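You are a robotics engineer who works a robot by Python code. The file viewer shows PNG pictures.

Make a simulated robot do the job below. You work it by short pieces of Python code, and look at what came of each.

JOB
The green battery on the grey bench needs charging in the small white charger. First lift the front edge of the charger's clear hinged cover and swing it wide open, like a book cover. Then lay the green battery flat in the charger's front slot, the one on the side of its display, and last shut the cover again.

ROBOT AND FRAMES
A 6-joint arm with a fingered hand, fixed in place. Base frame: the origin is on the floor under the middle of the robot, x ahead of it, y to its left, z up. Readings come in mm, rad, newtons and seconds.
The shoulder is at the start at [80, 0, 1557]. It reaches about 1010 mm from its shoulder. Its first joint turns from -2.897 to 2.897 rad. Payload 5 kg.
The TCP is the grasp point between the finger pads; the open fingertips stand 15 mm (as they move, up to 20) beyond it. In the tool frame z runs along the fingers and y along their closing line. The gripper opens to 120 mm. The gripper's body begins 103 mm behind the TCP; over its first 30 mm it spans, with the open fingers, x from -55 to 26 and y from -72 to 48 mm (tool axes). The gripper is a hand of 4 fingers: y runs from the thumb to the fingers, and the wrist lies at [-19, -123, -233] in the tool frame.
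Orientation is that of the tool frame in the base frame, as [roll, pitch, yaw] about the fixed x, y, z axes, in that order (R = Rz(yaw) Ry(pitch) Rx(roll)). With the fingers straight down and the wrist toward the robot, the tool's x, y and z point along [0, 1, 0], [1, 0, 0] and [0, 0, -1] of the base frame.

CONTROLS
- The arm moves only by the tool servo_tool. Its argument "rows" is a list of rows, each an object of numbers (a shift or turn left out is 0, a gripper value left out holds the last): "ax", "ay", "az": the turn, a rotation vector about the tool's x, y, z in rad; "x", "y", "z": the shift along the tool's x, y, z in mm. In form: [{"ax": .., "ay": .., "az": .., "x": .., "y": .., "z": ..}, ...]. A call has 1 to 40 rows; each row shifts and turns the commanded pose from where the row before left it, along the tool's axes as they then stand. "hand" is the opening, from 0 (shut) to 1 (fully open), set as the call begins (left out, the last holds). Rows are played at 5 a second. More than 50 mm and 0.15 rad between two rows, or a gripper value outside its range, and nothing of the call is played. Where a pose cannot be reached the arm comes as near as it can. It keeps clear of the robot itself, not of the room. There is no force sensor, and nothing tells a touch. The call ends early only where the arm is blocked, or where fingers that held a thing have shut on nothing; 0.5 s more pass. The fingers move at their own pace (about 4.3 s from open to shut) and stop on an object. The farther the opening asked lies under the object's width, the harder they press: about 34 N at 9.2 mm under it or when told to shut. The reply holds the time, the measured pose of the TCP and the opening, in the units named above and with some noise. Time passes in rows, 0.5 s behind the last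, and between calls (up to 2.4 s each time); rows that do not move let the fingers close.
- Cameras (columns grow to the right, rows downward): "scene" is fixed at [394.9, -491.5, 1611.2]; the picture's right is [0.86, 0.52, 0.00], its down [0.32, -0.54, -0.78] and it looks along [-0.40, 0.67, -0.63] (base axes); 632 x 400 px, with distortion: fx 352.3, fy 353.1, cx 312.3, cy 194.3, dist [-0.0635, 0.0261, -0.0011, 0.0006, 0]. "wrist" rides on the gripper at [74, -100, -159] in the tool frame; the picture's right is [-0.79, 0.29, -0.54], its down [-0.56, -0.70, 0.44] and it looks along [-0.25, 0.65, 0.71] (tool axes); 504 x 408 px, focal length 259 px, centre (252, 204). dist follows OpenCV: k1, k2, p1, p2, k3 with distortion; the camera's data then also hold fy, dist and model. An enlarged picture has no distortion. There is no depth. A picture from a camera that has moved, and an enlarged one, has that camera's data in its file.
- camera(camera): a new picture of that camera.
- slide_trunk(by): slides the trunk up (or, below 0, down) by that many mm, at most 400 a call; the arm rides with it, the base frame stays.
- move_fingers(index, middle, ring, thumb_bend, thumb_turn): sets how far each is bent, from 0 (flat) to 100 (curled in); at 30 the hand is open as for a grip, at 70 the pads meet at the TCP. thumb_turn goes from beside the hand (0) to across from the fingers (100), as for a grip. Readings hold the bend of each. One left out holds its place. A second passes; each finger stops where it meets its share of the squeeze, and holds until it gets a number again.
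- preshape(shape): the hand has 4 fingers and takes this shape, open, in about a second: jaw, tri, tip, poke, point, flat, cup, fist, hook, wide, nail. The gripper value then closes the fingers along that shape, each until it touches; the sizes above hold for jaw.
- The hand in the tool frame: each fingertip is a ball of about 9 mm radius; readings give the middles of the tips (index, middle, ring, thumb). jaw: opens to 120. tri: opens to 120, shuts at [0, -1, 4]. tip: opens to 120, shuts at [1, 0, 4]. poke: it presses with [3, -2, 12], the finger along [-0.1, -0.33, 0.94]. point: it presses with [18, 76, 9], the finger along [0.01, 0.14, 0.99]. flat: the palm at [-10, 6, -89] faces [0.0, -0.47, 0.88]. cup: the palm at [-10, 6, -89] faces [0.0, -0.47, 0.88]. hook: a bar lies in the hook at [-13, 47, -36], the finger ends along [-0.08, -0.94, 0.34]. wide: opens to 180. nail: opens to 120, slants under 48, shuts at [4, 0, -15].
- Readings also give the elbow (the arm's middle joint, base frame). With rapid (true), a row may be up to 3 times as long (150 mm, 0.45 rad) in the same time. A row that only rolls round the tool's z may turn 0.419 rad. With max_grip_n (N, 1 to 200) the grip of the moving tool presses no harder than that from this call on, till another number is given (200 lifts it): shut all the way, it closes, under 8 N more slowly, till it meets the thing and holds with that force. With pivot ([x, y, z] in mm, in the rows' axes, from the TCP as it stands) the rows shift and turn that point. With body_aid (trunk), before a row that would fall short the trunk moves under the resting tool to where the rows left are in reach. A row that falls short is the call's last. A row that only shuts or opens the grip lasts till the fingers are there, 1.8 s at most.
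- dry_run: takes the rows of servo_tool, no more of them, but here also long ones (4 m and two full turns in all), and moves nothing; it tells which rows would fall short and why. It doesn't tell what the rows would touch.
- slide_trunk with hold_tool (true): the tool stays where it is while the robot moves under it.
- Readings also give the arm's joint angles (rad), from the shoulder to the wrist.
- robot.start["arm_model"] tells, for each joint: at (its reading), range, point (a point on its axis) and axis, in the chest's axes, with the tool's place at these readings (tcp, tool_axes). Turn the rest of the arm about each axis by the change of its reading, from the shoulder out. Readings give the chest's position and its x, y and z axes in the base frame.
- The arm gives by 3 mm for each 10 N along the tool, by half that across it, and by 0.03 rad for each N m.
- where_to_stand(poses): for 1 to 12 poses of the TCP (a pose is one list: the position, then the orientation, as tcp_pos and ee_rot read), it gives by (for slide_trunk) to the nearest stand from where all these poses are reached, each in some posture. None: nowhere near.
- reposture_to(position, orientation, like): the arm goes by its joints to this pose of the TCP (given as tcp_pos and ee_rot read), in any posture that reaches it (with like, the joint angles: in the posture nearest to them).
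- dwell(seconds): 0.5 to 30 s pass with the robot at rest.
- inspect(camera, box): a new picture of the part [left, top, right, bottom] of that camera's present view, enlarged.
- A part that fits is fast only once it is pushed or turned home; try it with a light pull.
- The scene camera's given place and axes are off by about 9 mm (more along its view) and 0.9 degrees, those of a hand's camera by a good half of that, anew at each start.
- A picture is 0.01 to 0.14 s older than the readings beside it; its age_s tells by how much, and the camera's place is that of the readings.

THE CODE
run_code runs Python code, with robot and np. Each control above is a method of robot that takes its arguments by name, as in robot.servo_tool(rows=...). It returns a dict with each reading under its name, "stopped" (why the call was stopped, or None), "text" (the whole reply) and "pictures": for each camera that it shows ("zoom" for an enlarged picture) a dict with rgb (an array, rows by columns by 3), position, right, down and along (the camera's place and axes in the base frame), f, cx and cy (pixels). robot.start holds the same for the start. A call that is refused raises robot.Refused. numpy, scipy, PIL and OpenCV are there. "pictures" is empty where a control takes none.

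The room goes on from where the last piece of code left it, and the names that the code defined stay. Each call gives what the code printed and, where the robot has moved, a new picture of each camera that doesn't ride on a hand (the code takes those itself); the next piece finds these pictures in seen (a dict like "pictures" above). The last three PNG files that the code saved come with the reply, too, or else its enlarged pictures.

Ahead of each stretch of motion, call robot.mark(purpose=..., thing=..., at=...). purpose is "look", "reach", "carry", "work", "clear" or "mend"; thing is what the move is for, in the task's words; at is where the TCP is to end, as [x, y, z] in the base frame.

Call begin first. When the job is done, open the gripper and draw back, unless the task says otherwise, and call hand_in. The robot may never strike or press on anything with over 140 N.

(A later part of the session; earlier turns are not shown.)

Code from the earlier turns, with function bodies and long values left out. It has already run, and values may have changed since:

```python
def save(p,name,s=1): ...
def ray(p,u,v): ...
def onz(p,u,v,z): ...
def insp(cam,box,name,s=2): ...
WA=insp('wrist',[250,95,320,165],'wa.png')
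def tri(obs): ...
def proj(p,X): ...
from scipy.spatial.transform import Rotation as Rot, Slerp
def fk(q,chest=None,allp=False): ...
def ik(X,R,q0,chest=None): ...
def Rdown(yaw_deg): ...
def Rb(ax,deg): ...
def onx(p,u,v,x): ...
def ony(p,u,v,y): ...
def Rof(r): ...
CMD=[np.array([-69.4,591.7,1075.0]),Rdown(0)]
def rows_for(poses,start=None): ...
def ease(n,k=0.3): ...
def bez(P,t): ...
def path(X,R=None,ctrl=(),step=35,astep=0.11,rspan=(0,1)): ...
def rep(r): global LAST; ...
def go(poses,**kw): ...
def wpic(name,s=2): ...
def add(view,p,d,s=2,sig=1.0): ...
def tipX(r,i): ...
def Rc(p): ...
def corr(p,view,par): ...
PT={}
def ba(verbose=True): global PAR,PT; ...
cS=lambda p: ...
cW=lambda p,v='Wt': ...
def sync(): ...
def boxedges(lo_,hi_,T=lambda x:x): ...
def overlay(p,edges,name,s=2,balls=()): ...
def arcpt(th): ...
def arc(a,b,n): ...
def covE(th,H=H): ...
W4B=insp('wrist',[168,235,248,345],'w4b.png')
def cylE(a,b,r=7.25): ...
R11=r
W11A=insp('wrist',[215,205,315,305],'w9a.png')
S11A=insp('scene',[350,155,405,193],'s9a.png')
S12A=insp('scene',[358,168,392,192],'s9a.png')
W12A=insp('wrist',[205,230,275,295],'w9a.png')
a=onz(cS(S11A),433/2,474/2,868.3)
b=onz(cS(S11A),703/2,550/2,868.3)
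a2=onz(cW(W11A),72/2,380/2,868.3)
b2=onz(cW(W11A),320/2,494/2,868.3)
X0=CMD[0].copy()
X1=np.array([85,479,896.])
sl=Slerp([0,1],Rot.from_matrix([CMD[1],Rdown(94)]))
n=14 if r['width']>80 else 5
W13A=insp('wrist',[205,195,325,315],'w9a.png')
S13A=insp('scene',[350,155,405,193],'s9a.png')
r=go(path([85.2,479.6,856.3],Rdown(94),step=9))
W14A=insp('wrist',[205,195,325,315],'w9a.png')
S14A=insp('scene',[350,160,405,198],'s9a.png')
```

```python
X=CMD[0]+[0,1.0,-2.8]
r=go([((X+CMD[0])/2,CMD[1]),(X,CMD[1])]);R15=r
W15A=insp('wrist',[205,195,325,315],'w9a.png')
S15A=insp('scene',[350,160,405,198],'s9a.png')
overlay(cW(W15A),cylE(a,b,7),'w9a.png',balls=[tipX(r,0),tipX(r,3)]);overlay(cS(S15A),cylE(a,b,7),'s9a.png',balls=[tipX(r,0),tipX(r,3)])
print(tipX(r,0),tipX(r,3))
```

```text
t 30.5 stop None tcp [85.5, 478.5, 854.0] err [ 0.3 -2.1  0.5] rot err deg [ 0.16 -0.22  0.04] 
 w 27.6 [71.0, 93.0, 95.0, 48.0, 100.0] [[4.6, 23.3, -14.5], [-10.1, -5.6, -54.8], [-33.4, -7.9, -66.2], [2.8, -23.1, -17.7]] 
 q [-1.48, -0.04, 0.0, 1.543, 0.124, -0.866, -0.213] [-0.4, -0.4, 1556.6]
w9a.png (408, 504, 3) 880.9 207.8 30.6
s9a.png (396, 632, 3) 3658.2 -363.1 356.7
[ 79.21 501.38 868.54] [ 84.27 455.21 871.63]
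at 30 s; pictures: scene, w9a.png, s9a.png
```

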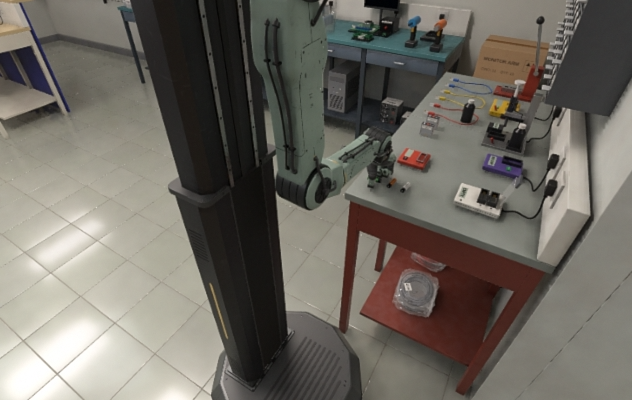

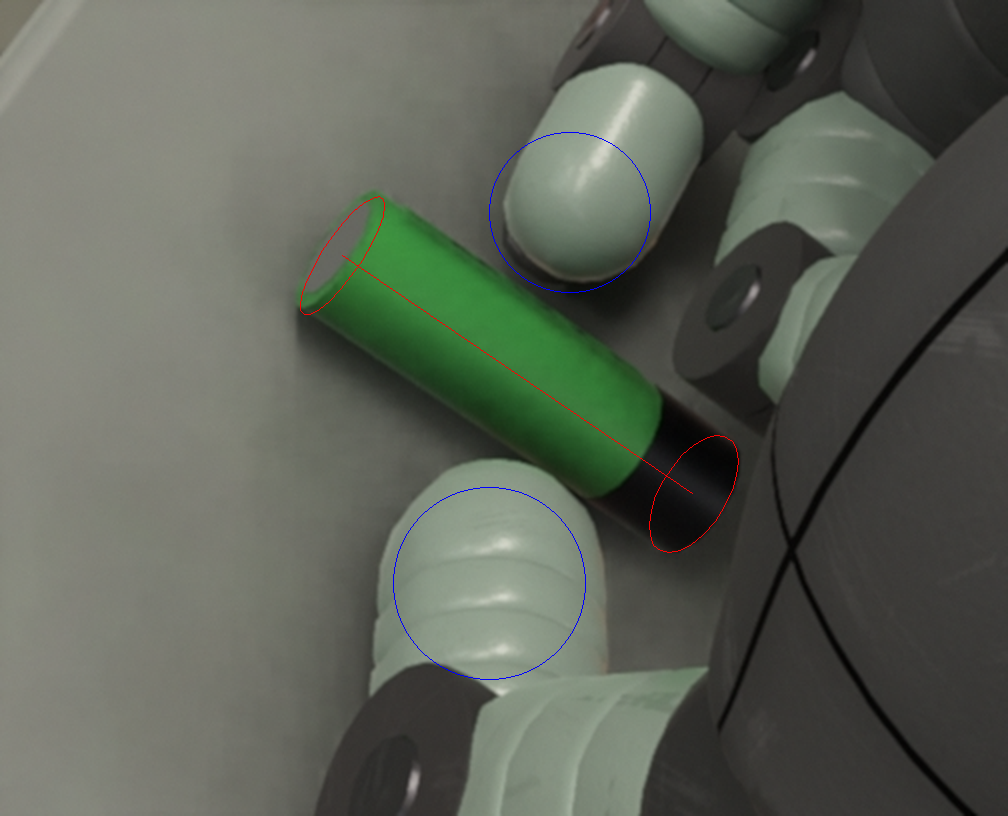

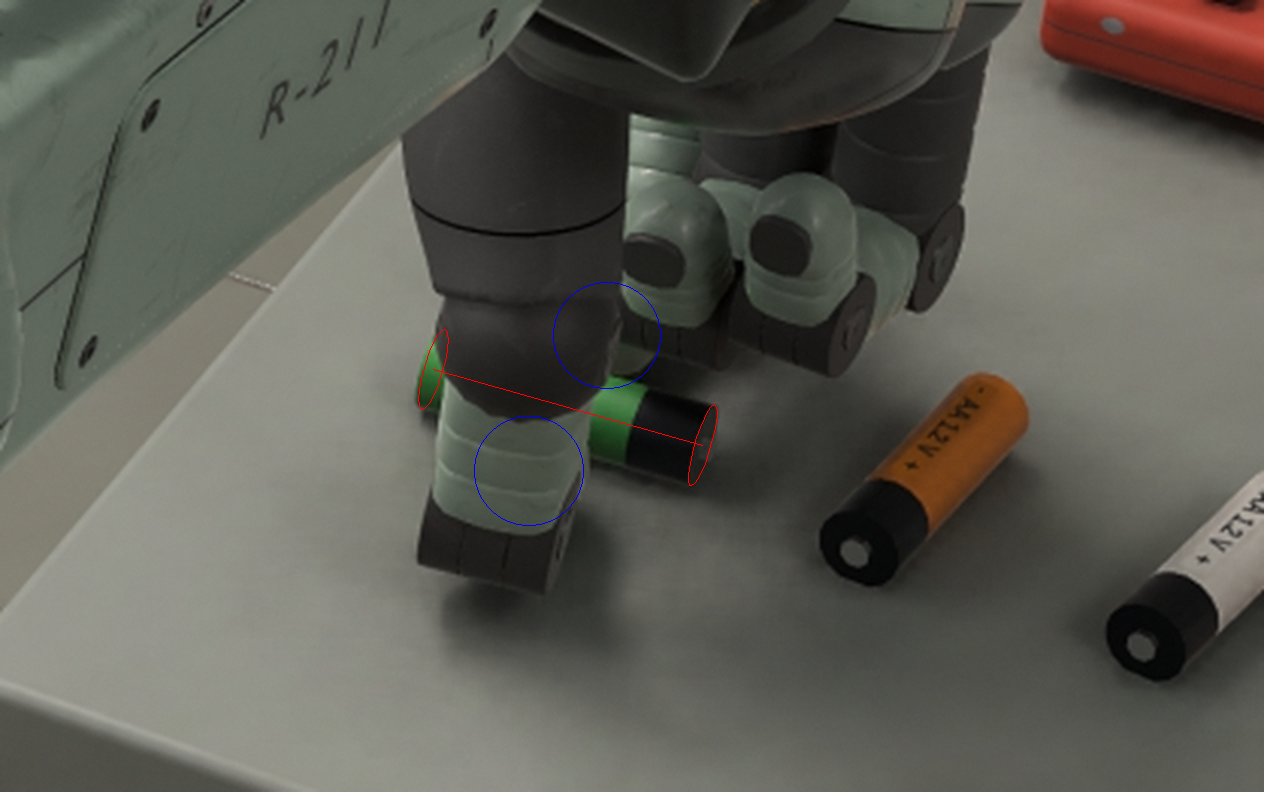

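```python
robot.mark(purpose='mend',thing="green battery",at=[85.2,479,851])
X=CMD[0]+[0,0,-3.0]
r=go([((X+CMD[0])/2,CMD[1]),(X,CMD[1])]);R16=r
W16A=insp('wrist',[205,195,325,315],'w9a.png')
S16A=insp('scene',[350,160,405,198],'s9a.png')
overlay(cW(W16A),cylE(a,b,7),'w9a.png',balls=[tipX(r,0),tipX(r,3)]);overlay(cS(S16A),cylE(a,b,7),'s9a.png',balls=[tipX(r,0),tipX(r,3)])
print(tipX(r,0),tipX(r,3))
```

```text
t 31.3 stop None tcp [84.3, 479.8, 852.7] err [-0.9 -0.8  2.2] rot err deg [ 0.39 -0.2   0.1 ] 
 w 26.4 [72.0, 93.0, 95.0, 48.0, 100.0] [[4.1, 21.0, -15.1], [-10.1, -5.6, -54.8], [-33.4, -7.9, -66.2], [2.8, -23.1, -17.7]] 
 q [-1.48, -0.037, 0.0, 1.536, 0.127, -0.857, -0.215] [-0.0, -0.1, 1556.8]
w9a.png (408, 504, 3) 880.9 207.8 30.6
s9a.png (396, 632, 3) 3658.2 -363.1 356.7
[ 78.65 500.35 867.92] [ 83.1  456.44 870.24]
at 31 s; pictures: scene, w9a.png, s9a.png
```

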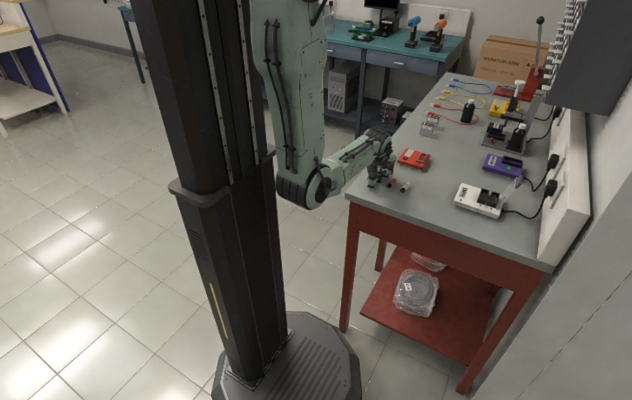

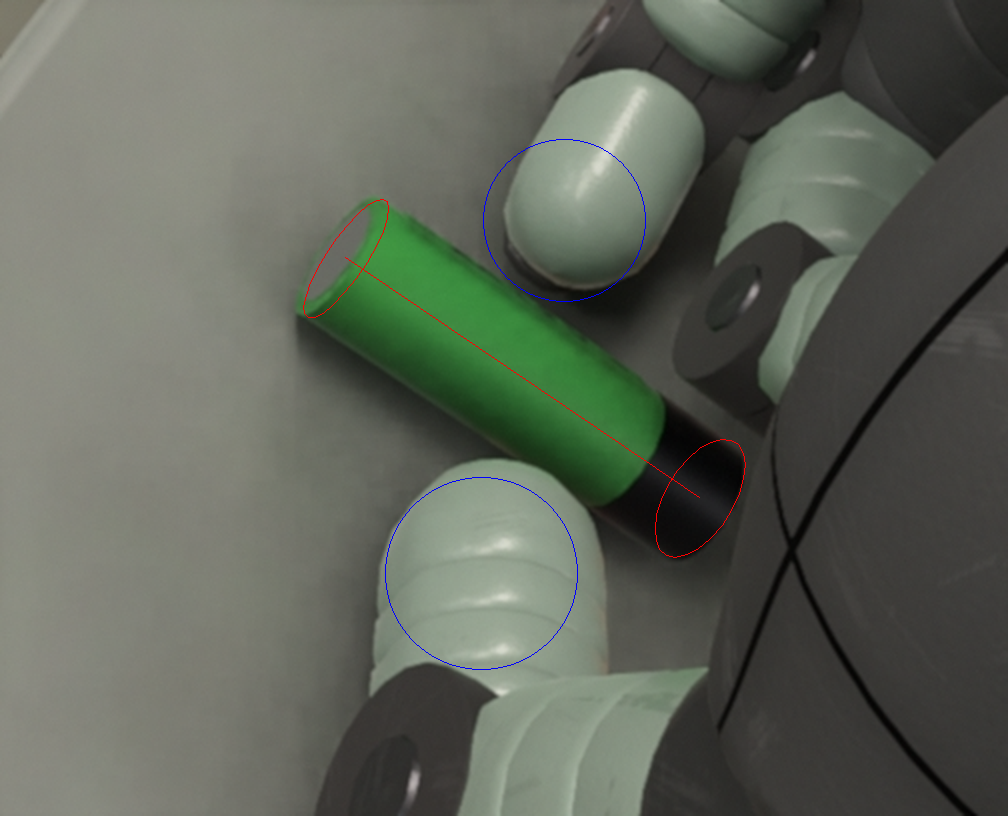

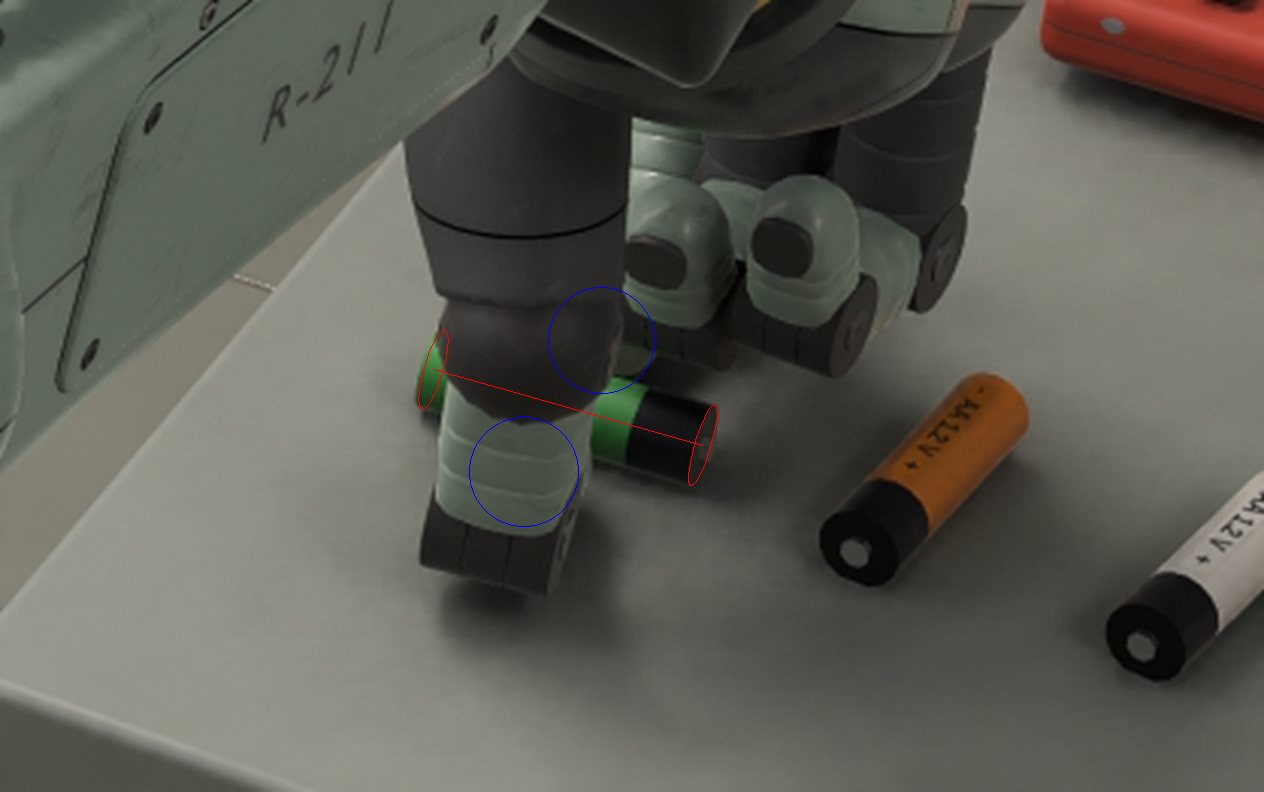

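```python
r=go([(CMD[0],CMD[1])],hand=0.0,max_grip_n=5);R17=r
W17A=insp('wrist',[205,195,325,315],'w9a.png')
S17A=insp('scene',[350,160,405,198],'s9a.png')
overlay(cW(W17A),cylE(a,b,7),'w9a.png',balls=[tipX(r,0),tipX(r,3)]);overlay(cS(S17A),cylE(a,b,7),'s9a.png',balls=[tipX(r,0),tipX(r,3)])
print(tipX(r,0),tipX(r,3))
```

```text
t 32.8 stop None tcp [84.5, 480.3, 852.3] err [-0.7 -0.3  1.8] rot err deg [ 0.34 -0.21  0.05] 
 w 10.8 [74.0, 95.0, 97.0, 48.0, 100.0] [[5.0, 11.8, -15.7], [-11.2, -4.7, -59.8], [-33.0, -7.9, -69.6], [2.8, -17.3, -17.9]] 
 q [-1.48, -0.037, 0.0, 1.536, 0.127, -0.857, -0.215] [0.2, -0.4, 1556.1]
w9a.png (408, 504, 3) 880.9 207.8 30.6
s9a.png (396, 632, 3) 3658.2 -363.1 356.7
[ 78.62 491.63 868.05] [ 82.86 462.74 870.09]
at 33 s; pictures: scene, w9a.png, s9a.png
```

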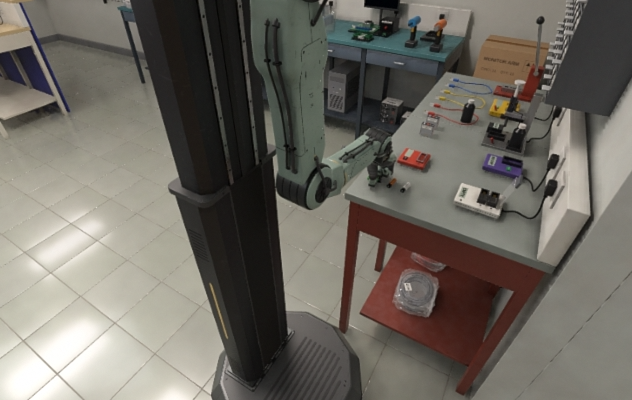

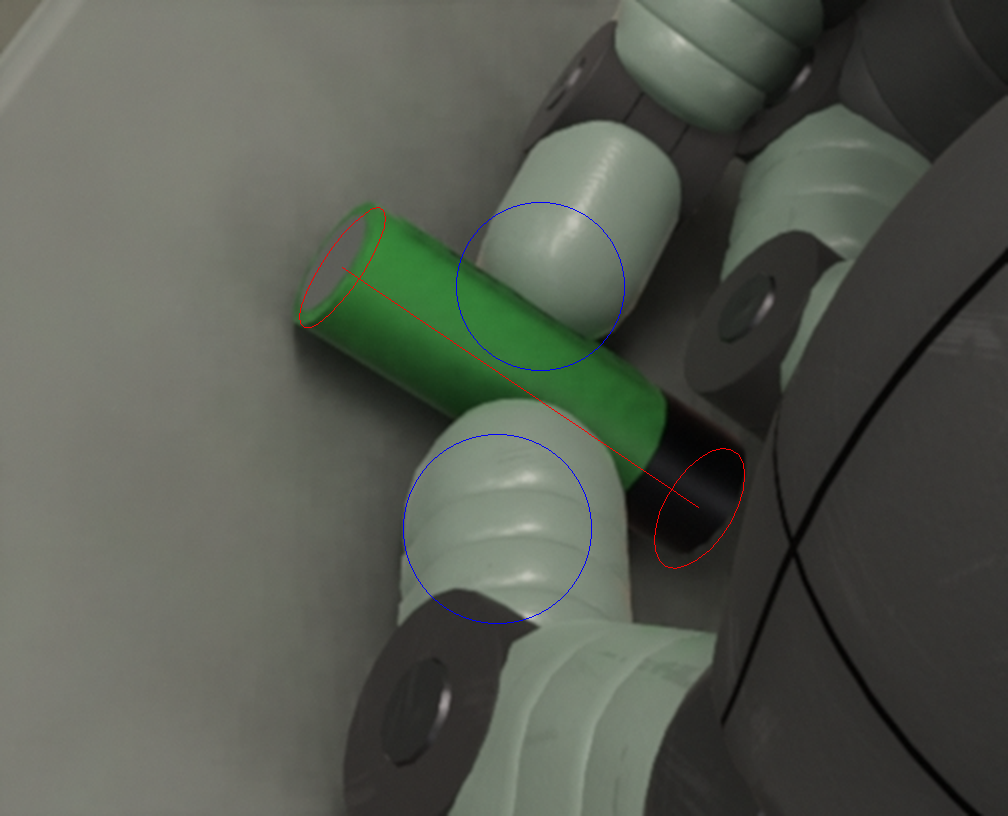

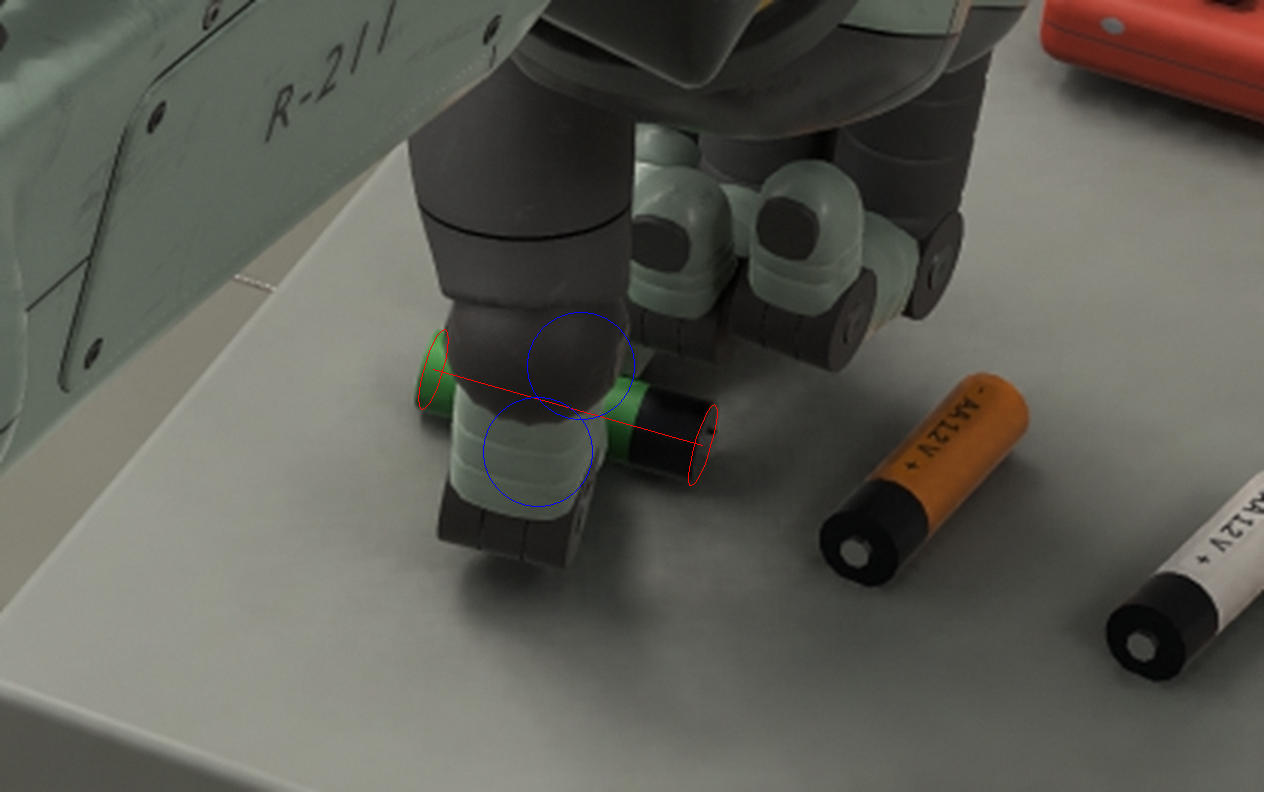

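```python
robot.mark(purpose='carry',thing="green battery",at=[430,535,900])
X0=CMD[0].copy()
r=go([(X0+[0,0,h],CMD[1]) for h in (4,11,19,27,33)]);R18=r
W18A=insp('wrist',[205,195,325,315],'w9a.png')
S18A=insp('scene',[350,155,405,193],'s9a.png')
dz=np.array(r['tcp_pos'])-R17['tcp_pos']
overlay(cW(W18A),cylE(a+dz,b+dz,7),'w9a.png',balls=[tipX(r,0),tipX(r,3)]);overlay(cS(S18A),cylE(a+dz,b+dz,7),'s9a.png',balls=[tipX(r,0),tipX(r,3)])
print(tipX(r,0),tipX(r,3))
```

```text
t 34.1 stop None tcp [83.5, 479.0, 884.0] err [-1.7 -1.6  0.5] rot err deg [ 0.15 -0.05  0.1 ] 
 w 7.7 [74.0, 99.0, 100.0, 48.0, 100.0] [[5.4, 11.9, -14.8], [-11.5, -4.3, -66.5], [-33.3, -6.4, -76.3], [3.1, -16.8, -16.1]] 
 q [-1.482, -0.051, 0.0, 1.639, 0.115, -0.951, -0.197] [0.3, -0.3, 1556.1]
w9a.png (408, 504, 3) 880.9 207.8 30.6
s9a.png (396, 632, 3) 3666.6 -364.7 409.3
[ 77.25 490.44 898.83] [ 81.6  461.98 900.05]
at 34 s; pictures: scene, w9a.png, s9a.png
```

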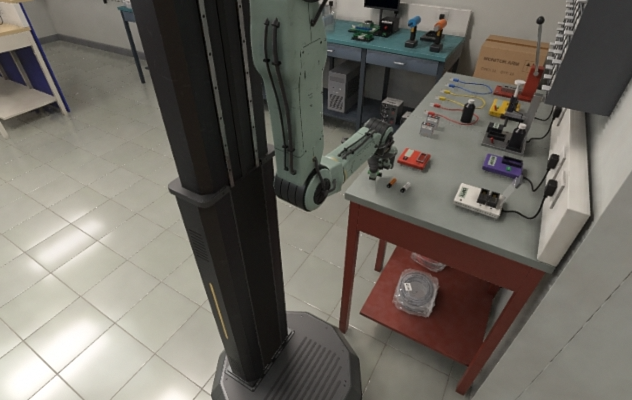

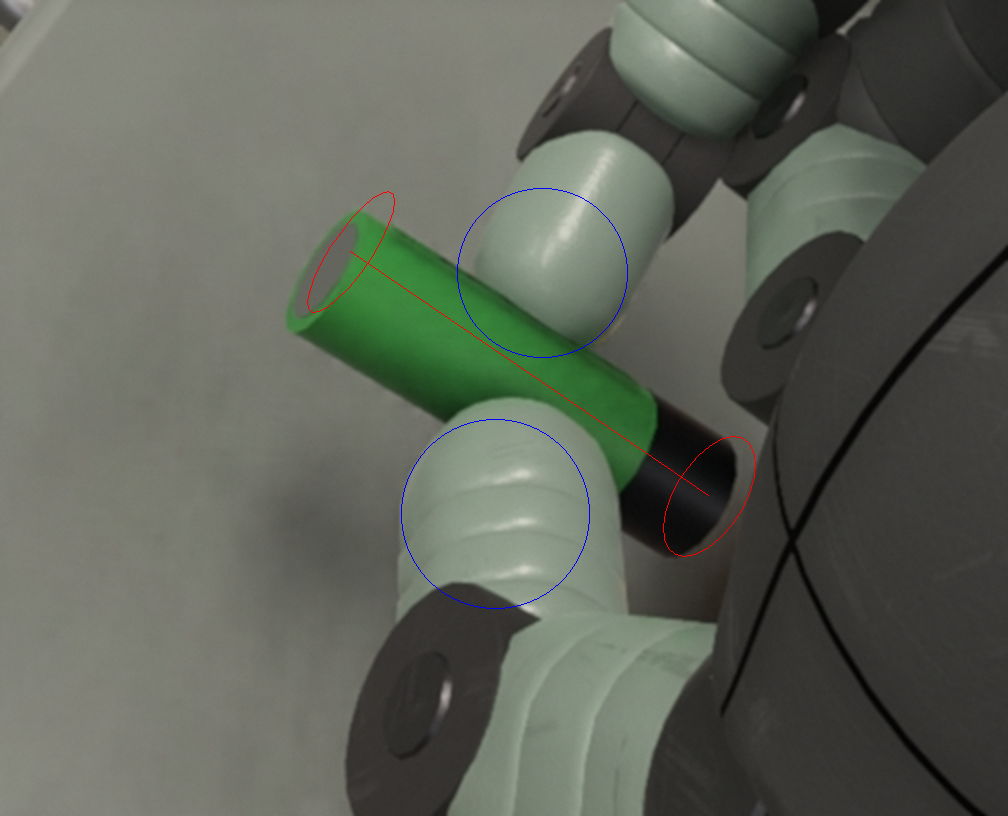

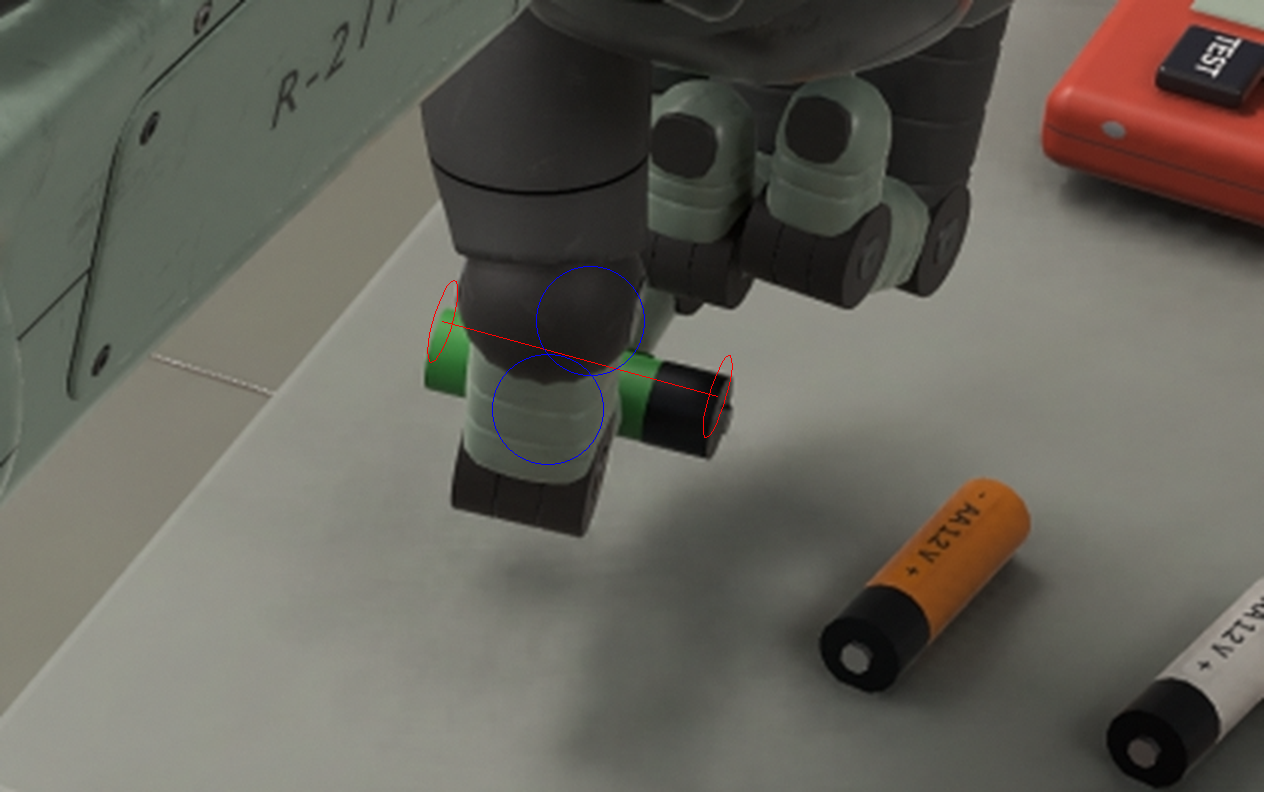

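```python
def totool(r,X): return Rof(r).T@(np.array(X)-np.array(r['tcp_pos']))
gm,e1=tri([(cS(S18A),438/2,348/2),(cW(W18A),326/2,271/2)]);gp,e2=tri([(cS(S18A),718/2,417/2),(cW(W18A),692/2,497/2)])
print(gm,e1,gp,e2,np.linalg.norm(gp-gm));print(totool(R18,gm),totool(R18,gp))
def onplane_tool(p,u,v,r,x):
    o,d=ray(p,u,v);o=totool(r,o);d=Rof(r).T@d;return o+d*(x-o[0])/d[0]
print('ring DIP',onplane_tool(cS(S18A),870/2,255/2,R18,-44),'PIP',onplane_tool(cS(S18A),942/2,240/2,R18,-45))
print('index DIP',onplane_tool(cW(W18A),560/2,92/2,R18,16))
W18=insp('wrist',[200,110,420,330],'w18.png')
Rh=Rb('y',-4)@Rdown(-2)
Pc=path([420,535,932],Rh,ctrl=[[85,480,975],[330,525,965]],step=28,astep=0.10,rspan=(0.05,0.92))
print(len(Pc),robot.dry_run(rows=rows_for(Pc))['text']);print(np.array([p[0] for p in Pc]))
```

```text
[ 56.78 476.07 894.99] [0.2, 0.2] [104.4  480.68 895.74] [0.5, 0.5] 47.85309800297526
[ 26.85  -0.98 -11.02] [-20.98   0.21 -11.72]
ring DIP [-44.   -13.38 -58.81] PIP [-45.    35.   -32.13]
index DIP [ 16.    23.37 -26.86]
w18.png (408, 504, 3) 480.5 144.4 174.3
27 every row is in reach
fingertips at the last pose, as now bent (base frame): [[431.0, 539.0, 948.0], [411.0, 523.0, 998.0], [406.0, 502.0, 1007.0], [403.0, 538.0, 947.0]]
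[[ 85.24 480.59 885.62]
 [ 85.62 480.64 890.05]
 [ 87.02 480.85 896.69]
 [ 90.44 481.42 905.11]
 [ 96.91 482.54 914.48]
 [106.94 484.3  923.77]
 [120.47 486.68 932.2 ]
 [137.1  489.61 939.4 ]
 [154.94 492.75 944.88]
 [173.16 495.93 948.91]
 [191.6  499.14 951.8 ]
 [210.15 502.34 953.79]
 [228.77 505.53 955.  ]
 [247.43 508.7  955.55]
 [266.1  511.84 955.49]
 [284.77 514.94 954.88]
 [303.42 517.99 953.73]
 [322.04 520.99 952.05]
 [340.62 523.91 949.84]
 [358.58 526.65 947.14]
 [374.29 528.98 944.27]
 [387.65 530.88 941.39]
 [398.68 532.38 938.64]
 [407.4  533.5  936.17]
 [413.83 534.29 934.15]
 [418.02 534.78 932.71]
 [420.   535.   932.  ]]
at 34 s; pictures: scene, w18.png
```

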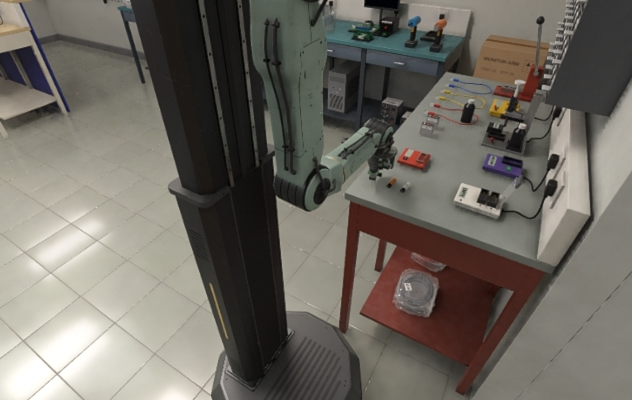

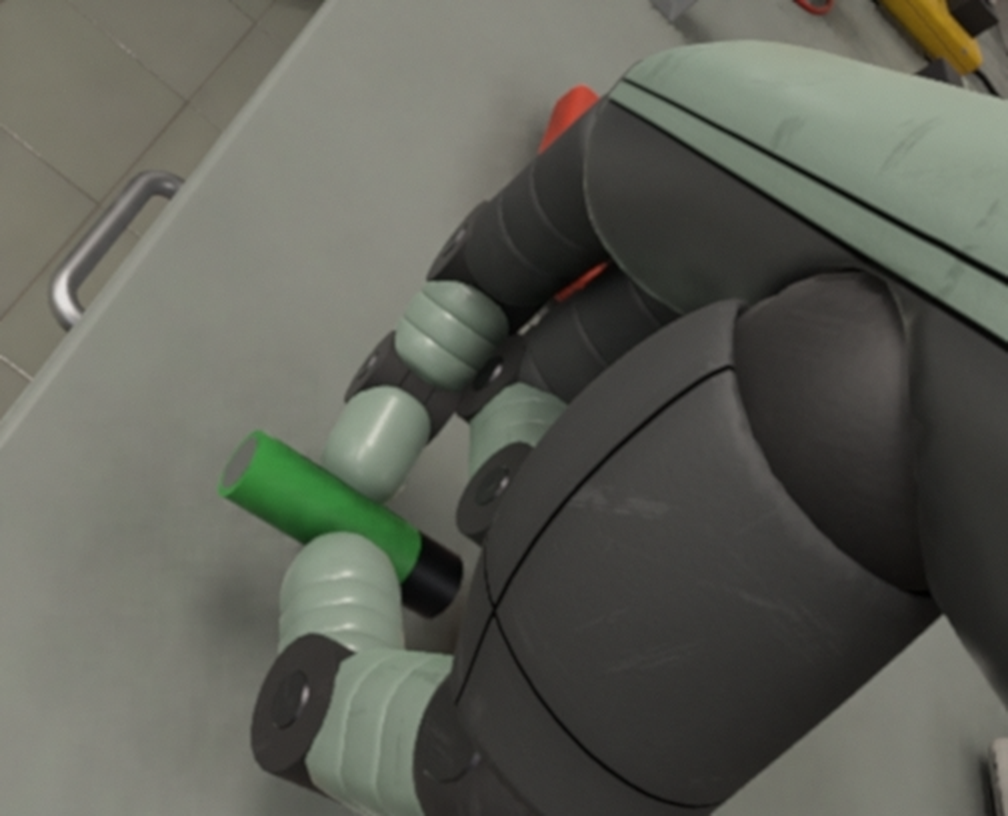

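```python
CMD[0]=CMD[0]+[-0.5,-1.8,0.4]
robot.mark(purpose='carry',thing="green battery",at=[429,536,897])
r=go(path([423,536,922],Rdown(-1.4),ctrl=[[85,479,975],[360,530,975]],step=28,astep=0.11,rspan=(0.05,0.9)));R19=r
W19=wpic('w19.png')
W19A=insp('wrist',[195,195,325,325],'w9a.png')
S19A=insp('scene',[462,165,525,212],'s9a.png')
```

```text
t 39.4 stop None tcp [423.2, 537.9, 921.7] err [ 0.2  1.9 -0.3] rot err deg [-0.06 -0.03  0.27] 
 w 7.7 [74.0, 99.0, 100.0, 48.0, 100.0] [[5.4, 11.9, -14.8], [-11.5, -4.3, -66.5], [-33.3, -6.4, -76.3], [3.1, -16.8, -16.1]] 
 q [-1.171, 0.499, 0.0, 1.002, -0.621, -1.29, 1.304] [0.5, -0.3, 1556.1]
w9a.png (408, 504, 3) 813.1 226.9 28.2
s9a.png (396, 632, 3) 2915.8 -1207.6 245.2
at 39 s; pictures: scene, w19.png, w9a.png, s9a.png
```

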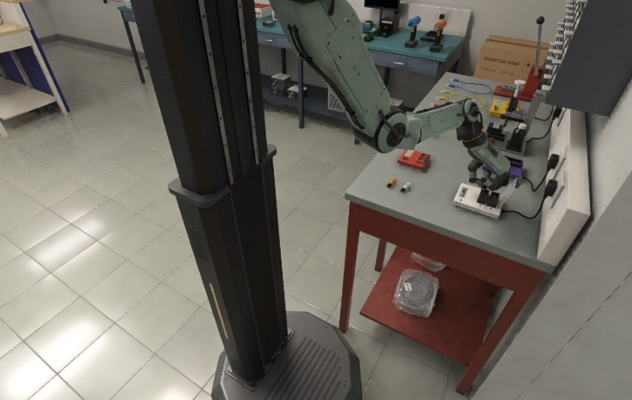

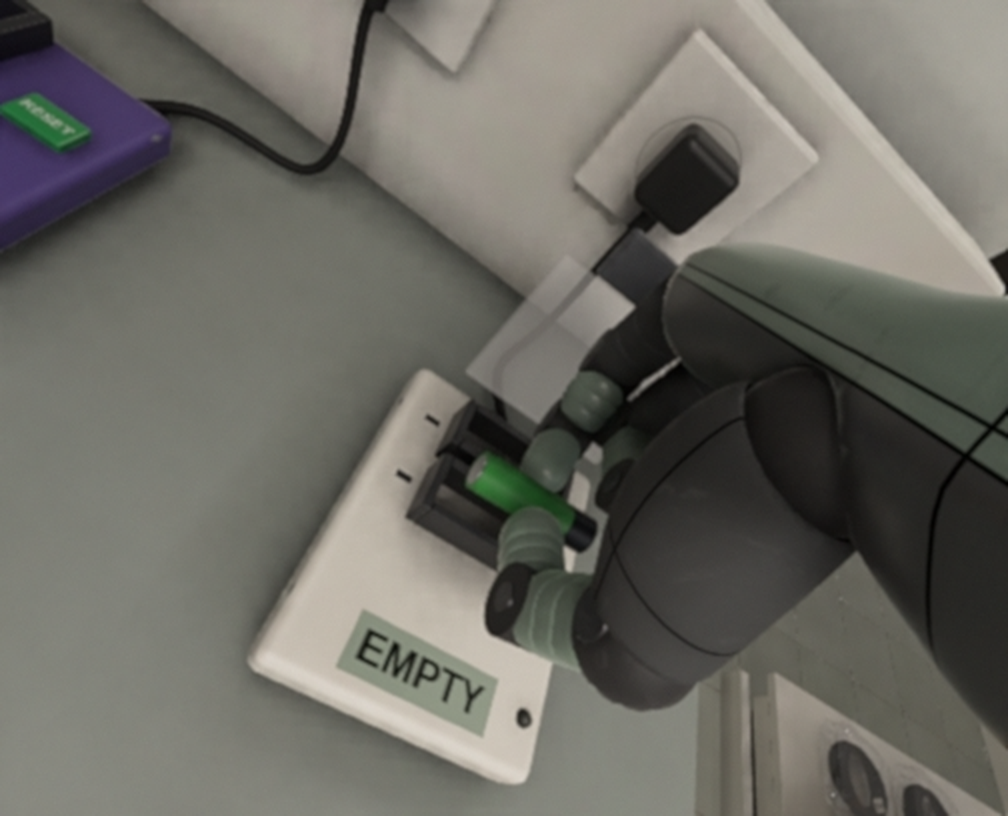

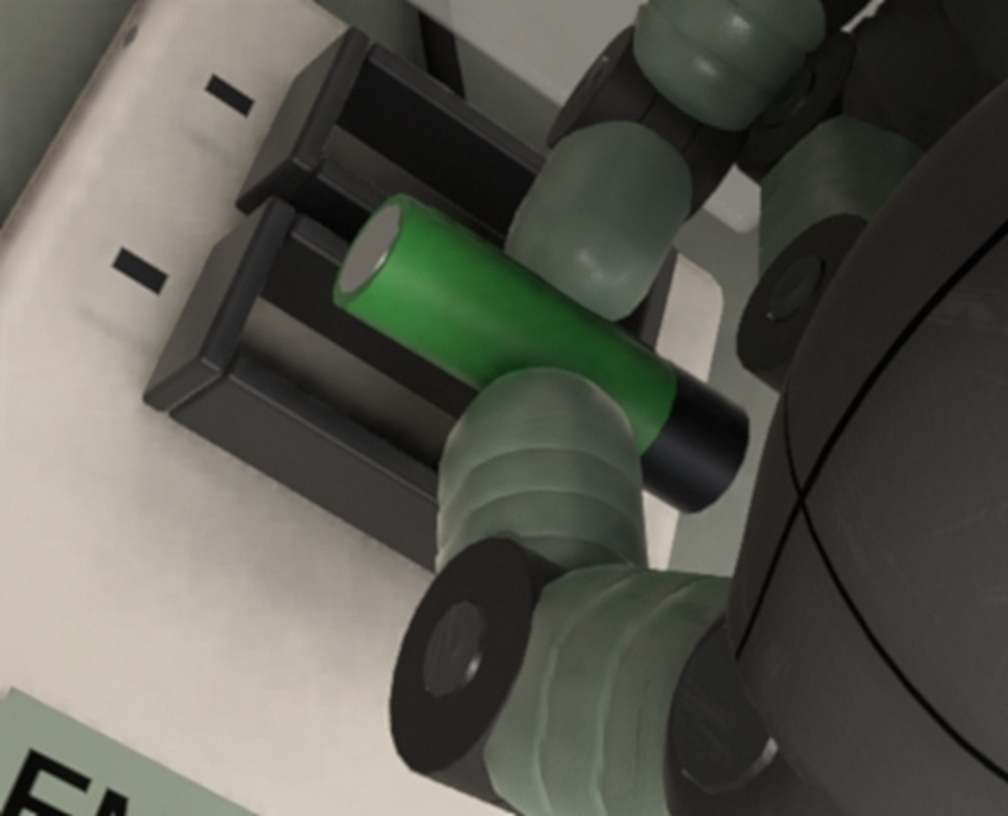

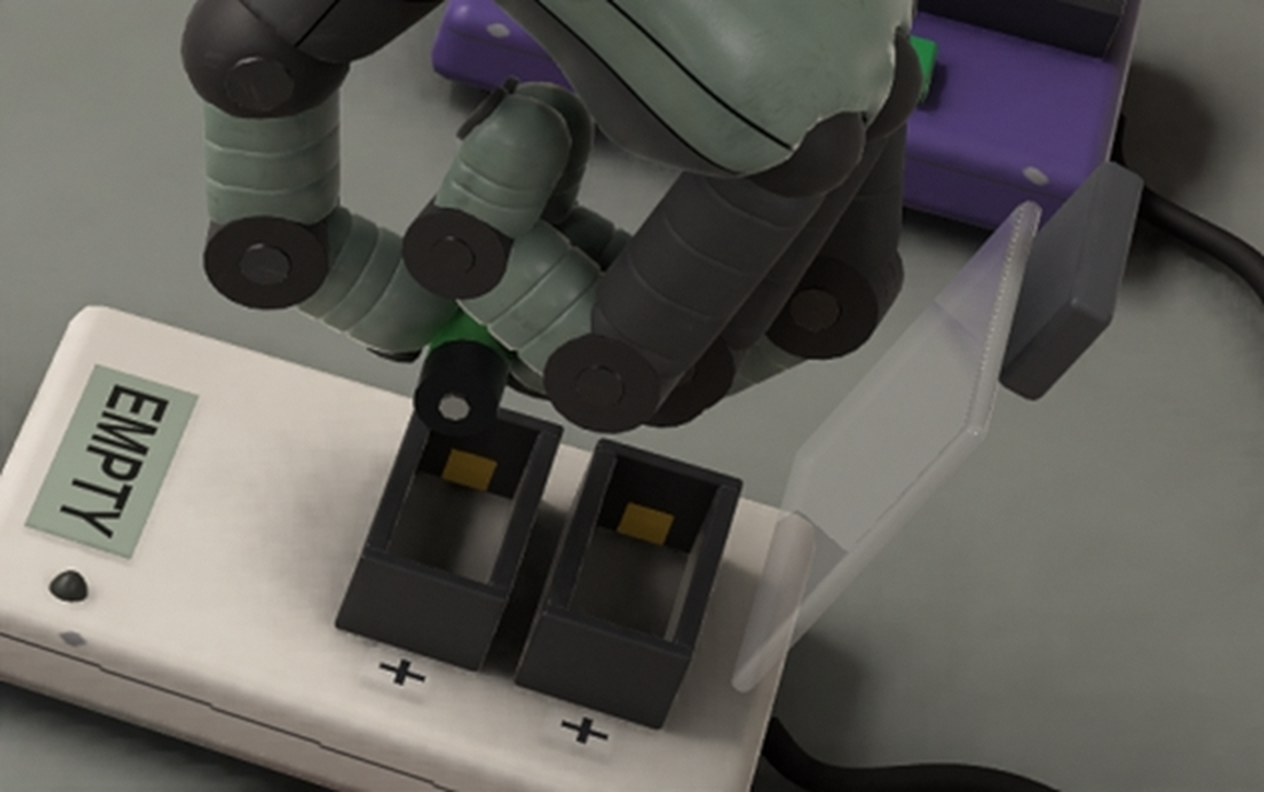

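```python
W19B=insp('wrist',[160,190,310,380],'w9b.png')
S19B=insp('scene',[470,176,505,210],'s9b.png')
print(W19A['position'],W19B['position'],W19['position'])
```

```text
w9b.png (408, 504, 3) 556.4 288.5 30.1
s9b.png (396, 632, 3) 4037.9 -1720.7 211.4
[ 323.5  612.6 1081.2] [ 323.5  612.6 1081.2] [ 323.5  612.6 1081.2]
at 39 s; pictures: w9b.png, s9b.png
```

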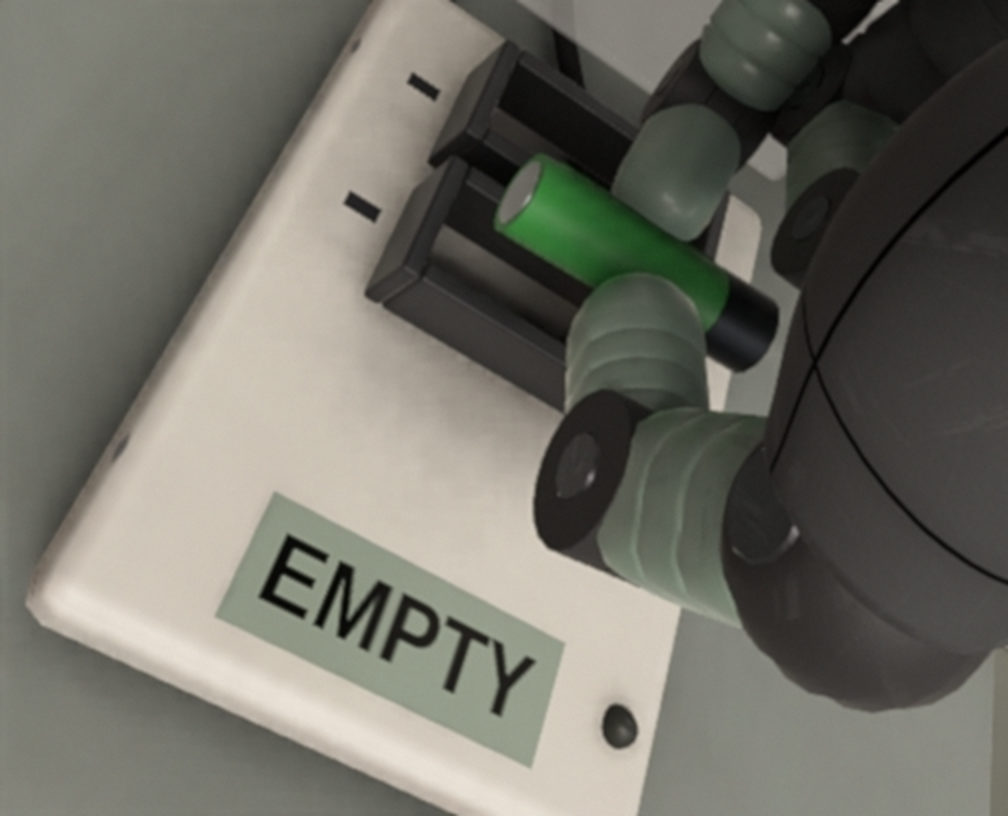

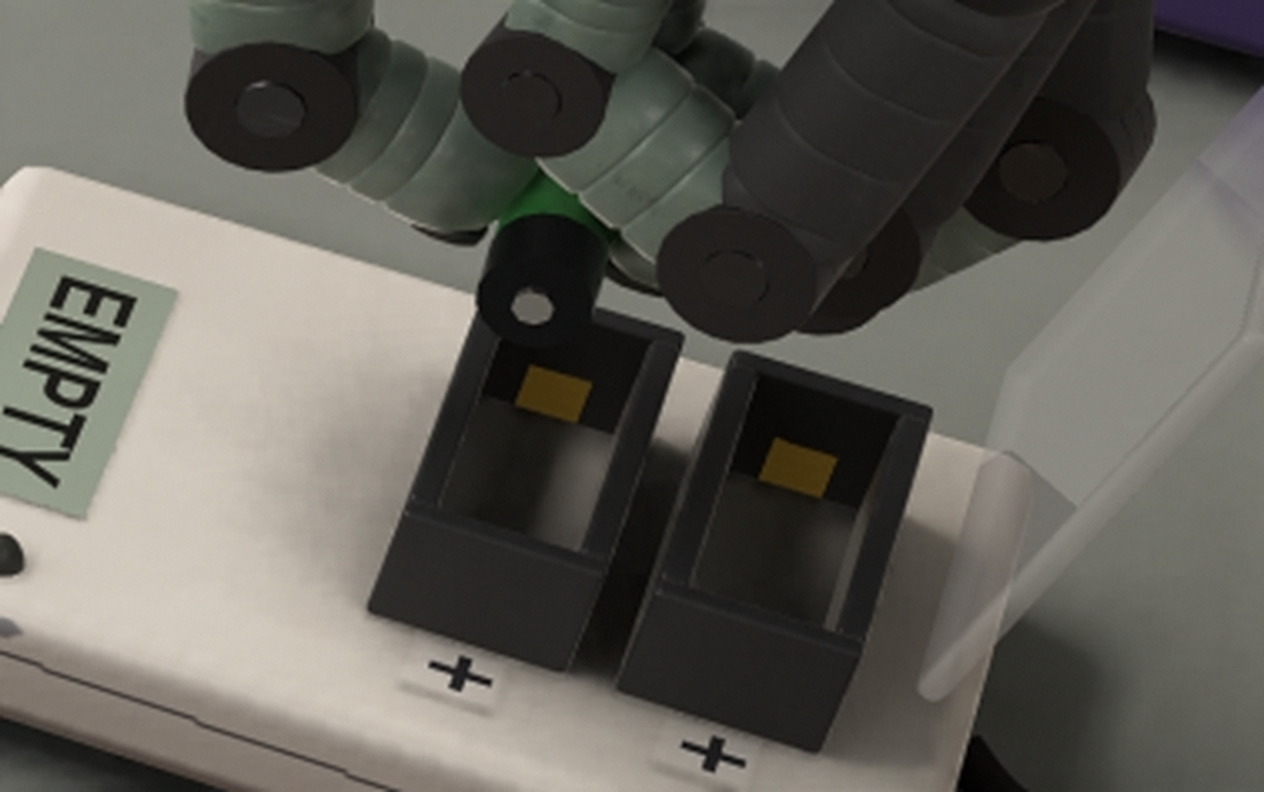

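```python
add('W19',W19B,{'disp_f+':(215,615),'disp_b+':(275,491),'disp_b-':(566,645),'disp_f-':(531,768),'led':(619,726)})
add('W19',W19A,{'minus1':(139,271),'minus2':(230,95)});add('W0',WA,{'minus1':(397,270),'minus2':(430,201)})
add('W19',W19A,{'s_f+':(203,359),'s_b+':(276,196)},sig=2)
add('W19',W19A,{'hb+':(710,457),'thIP':(455,650)},sig=2);add('S',S19B,{'hb+':(535,301)})
ba()
p=cW(W19A,'W19');gp=PT['hb+']
# minus end: on its ray, 47.9 from plus end
o,d=ray(p,371/2,250/2)
for z in gp[2]+np.array([-2,-1,0,1,2]):
    gm=o+d*(z-o[2])/d[2];print(gm,np.linalg.norm(gm-gp),np.degrees(np.arctan2(*(gp-gm)[1::-1])),totool(R19,gm))
print(totool(R19,gp))
print('index PIP',onplane_tool(cS(S19B),1032/2,172/2,R19,-3))
gm=o+d*(gp[2]-0.5-o[2])/d[2]
sc=np.mean([PT[k] for k in ('s_f+','s_b+','s_f-','s_b-')],0);print('slot',sc,(PT['plus1']+PT['minus1'])/2)
SL=boxedges(sc+[-12.7,-31,-16],sc+[12.7,31,0.3])+boxedges(sc+[-9.2,-27.3,-16],sc+[9.2,27.3,0.3])
overlay(p,cylE(gm,gp,7)+SL,'o1.png');overlay(cS(S19B),cylE(gm,gp,7)+SL,'o2.png');overlay(cW(W4B,'W4'),SL,'o3.png')
```

```text
rms 0.5072315842891456 max 1.8729362840443609
S [11.24  5.24 15.57  0.04  0.18  0.27]
W [-5.69  0.85  3.95  0.1  -0.07 -0.06]
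W0 [-0.09 -0.08  0.1  -0.01  0.01  0.05]
W1 [-0.28  0.62 -0.88 -0.16 -0.06  0.03]
W19 [-0.14  0.   -0.03  0.01 -0.04 -0.06]
W2 [ 0.26  0.69 -0.06 -0.09  0.04 -0.02]
W4 [ 0.22 -0.21  0.06  0.02  0.06  0.04]
W5 [ 0.25 -0.25  0.56  0.07  0.07 -0.03]
W8 [-0.02 -0.14  0.15  0.06 -0.04 -0.02]
disp_f+ [358.32 568.64 887.6 ]
disp_b+ [377.89 568.51 887.64]
disp_b- [377.77 508.97 887.66]
disp_f- [358.11 509.04 887.61]
led [369.5  494.13 888.16]
plus1 [428.59 500.77 887.71]
cov_f+ [410.33 577.5  909.11]
cov_b+ [479.54 577.98 908.99]
cov_b- [478.97 499.88 909.7 ]
cov_f- [410.06 499.94 909.25]
slot_f-bot [415.23 508.05 888.31]
plus2 [460.55 500.77 887.74]
screw1 [373.51 484.74 883.63]
screw2 [464.34 484.27 883.98]
r_f+ [125.04 711.8  883.79]
r_b+ [146.99 711.75 883.84]
r_b- [146.95 656.72 883.88]
r_f- [125.08 656.68 883.8 ]
r_plus [189.44 631.29 883.87]
g- [ 57.18 471.49 868.29]
g+ [105.15 468.84 868.58]
r_s1 [124.61 619.76 878.81]
r_s2 [195.81 619.45 879.2 ]
p_s1 [406.62 738.94 883.47]
p_b- [431.93 753.89 886.71]
s_f+ [415.39 568.97 904.14]
s_b+ [440.54 568.84 904.2 ]
s_f- [415.47 507.97 904.28]
s_b- [440.61 508.41 904.05]
gl+ [ 88.48 469.96 875.6 ]
gl- [ 62.4  471.03 875.67]
minus1 [430.69 577.01 887.67]
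minus2 [462.58 576.86 887.86]
hb+ [420.99 517.4  936.17]
kn Wt [-1.12 -5.28]
kn Wt [-3.25  1.03]
kn S [0.83 0.89]
kn S [1.22 0.97]
kn S [1.12 1.71]
kn Wt [0.42 1.15]
kn S [2.77 0.6 ]
kn S [ 0.91 -0.3 ]
kn S [1.7  3.21]
kn S [ 1.05 -3.18]
[421.16 564.77 934.17] 47.41713238207576 -90.21371044717743 [ 26.81  -2.56 -12.49]
[420.47 565.13 935.17] 47.75002507873452 -89.38181893293448 [ 27.16  -3.26 -13.5 ]
[419.78 565.5  936.17] 48.11408084997839 -88.56270811763774 [ 27.51  -3.96 -14.5 ]
[419.09 565.86 937.17] 48.508598066680136 -87.75641282368613 [ 27.86  -4.66 -15.5 ]
[418.39 566.22 938.17] 48.9328399552814 -86.96294649387967 [ 28.2   -5.36 -16.5 ]
[-20.56  -1.8  -14.45]
index PIP [ -3.    47.28 -44.09]
slot [428.   538.55 904.17] [429.64 538.89 887.69]
at 39 s; pictures: o1.png, o2.png, o3.png
```

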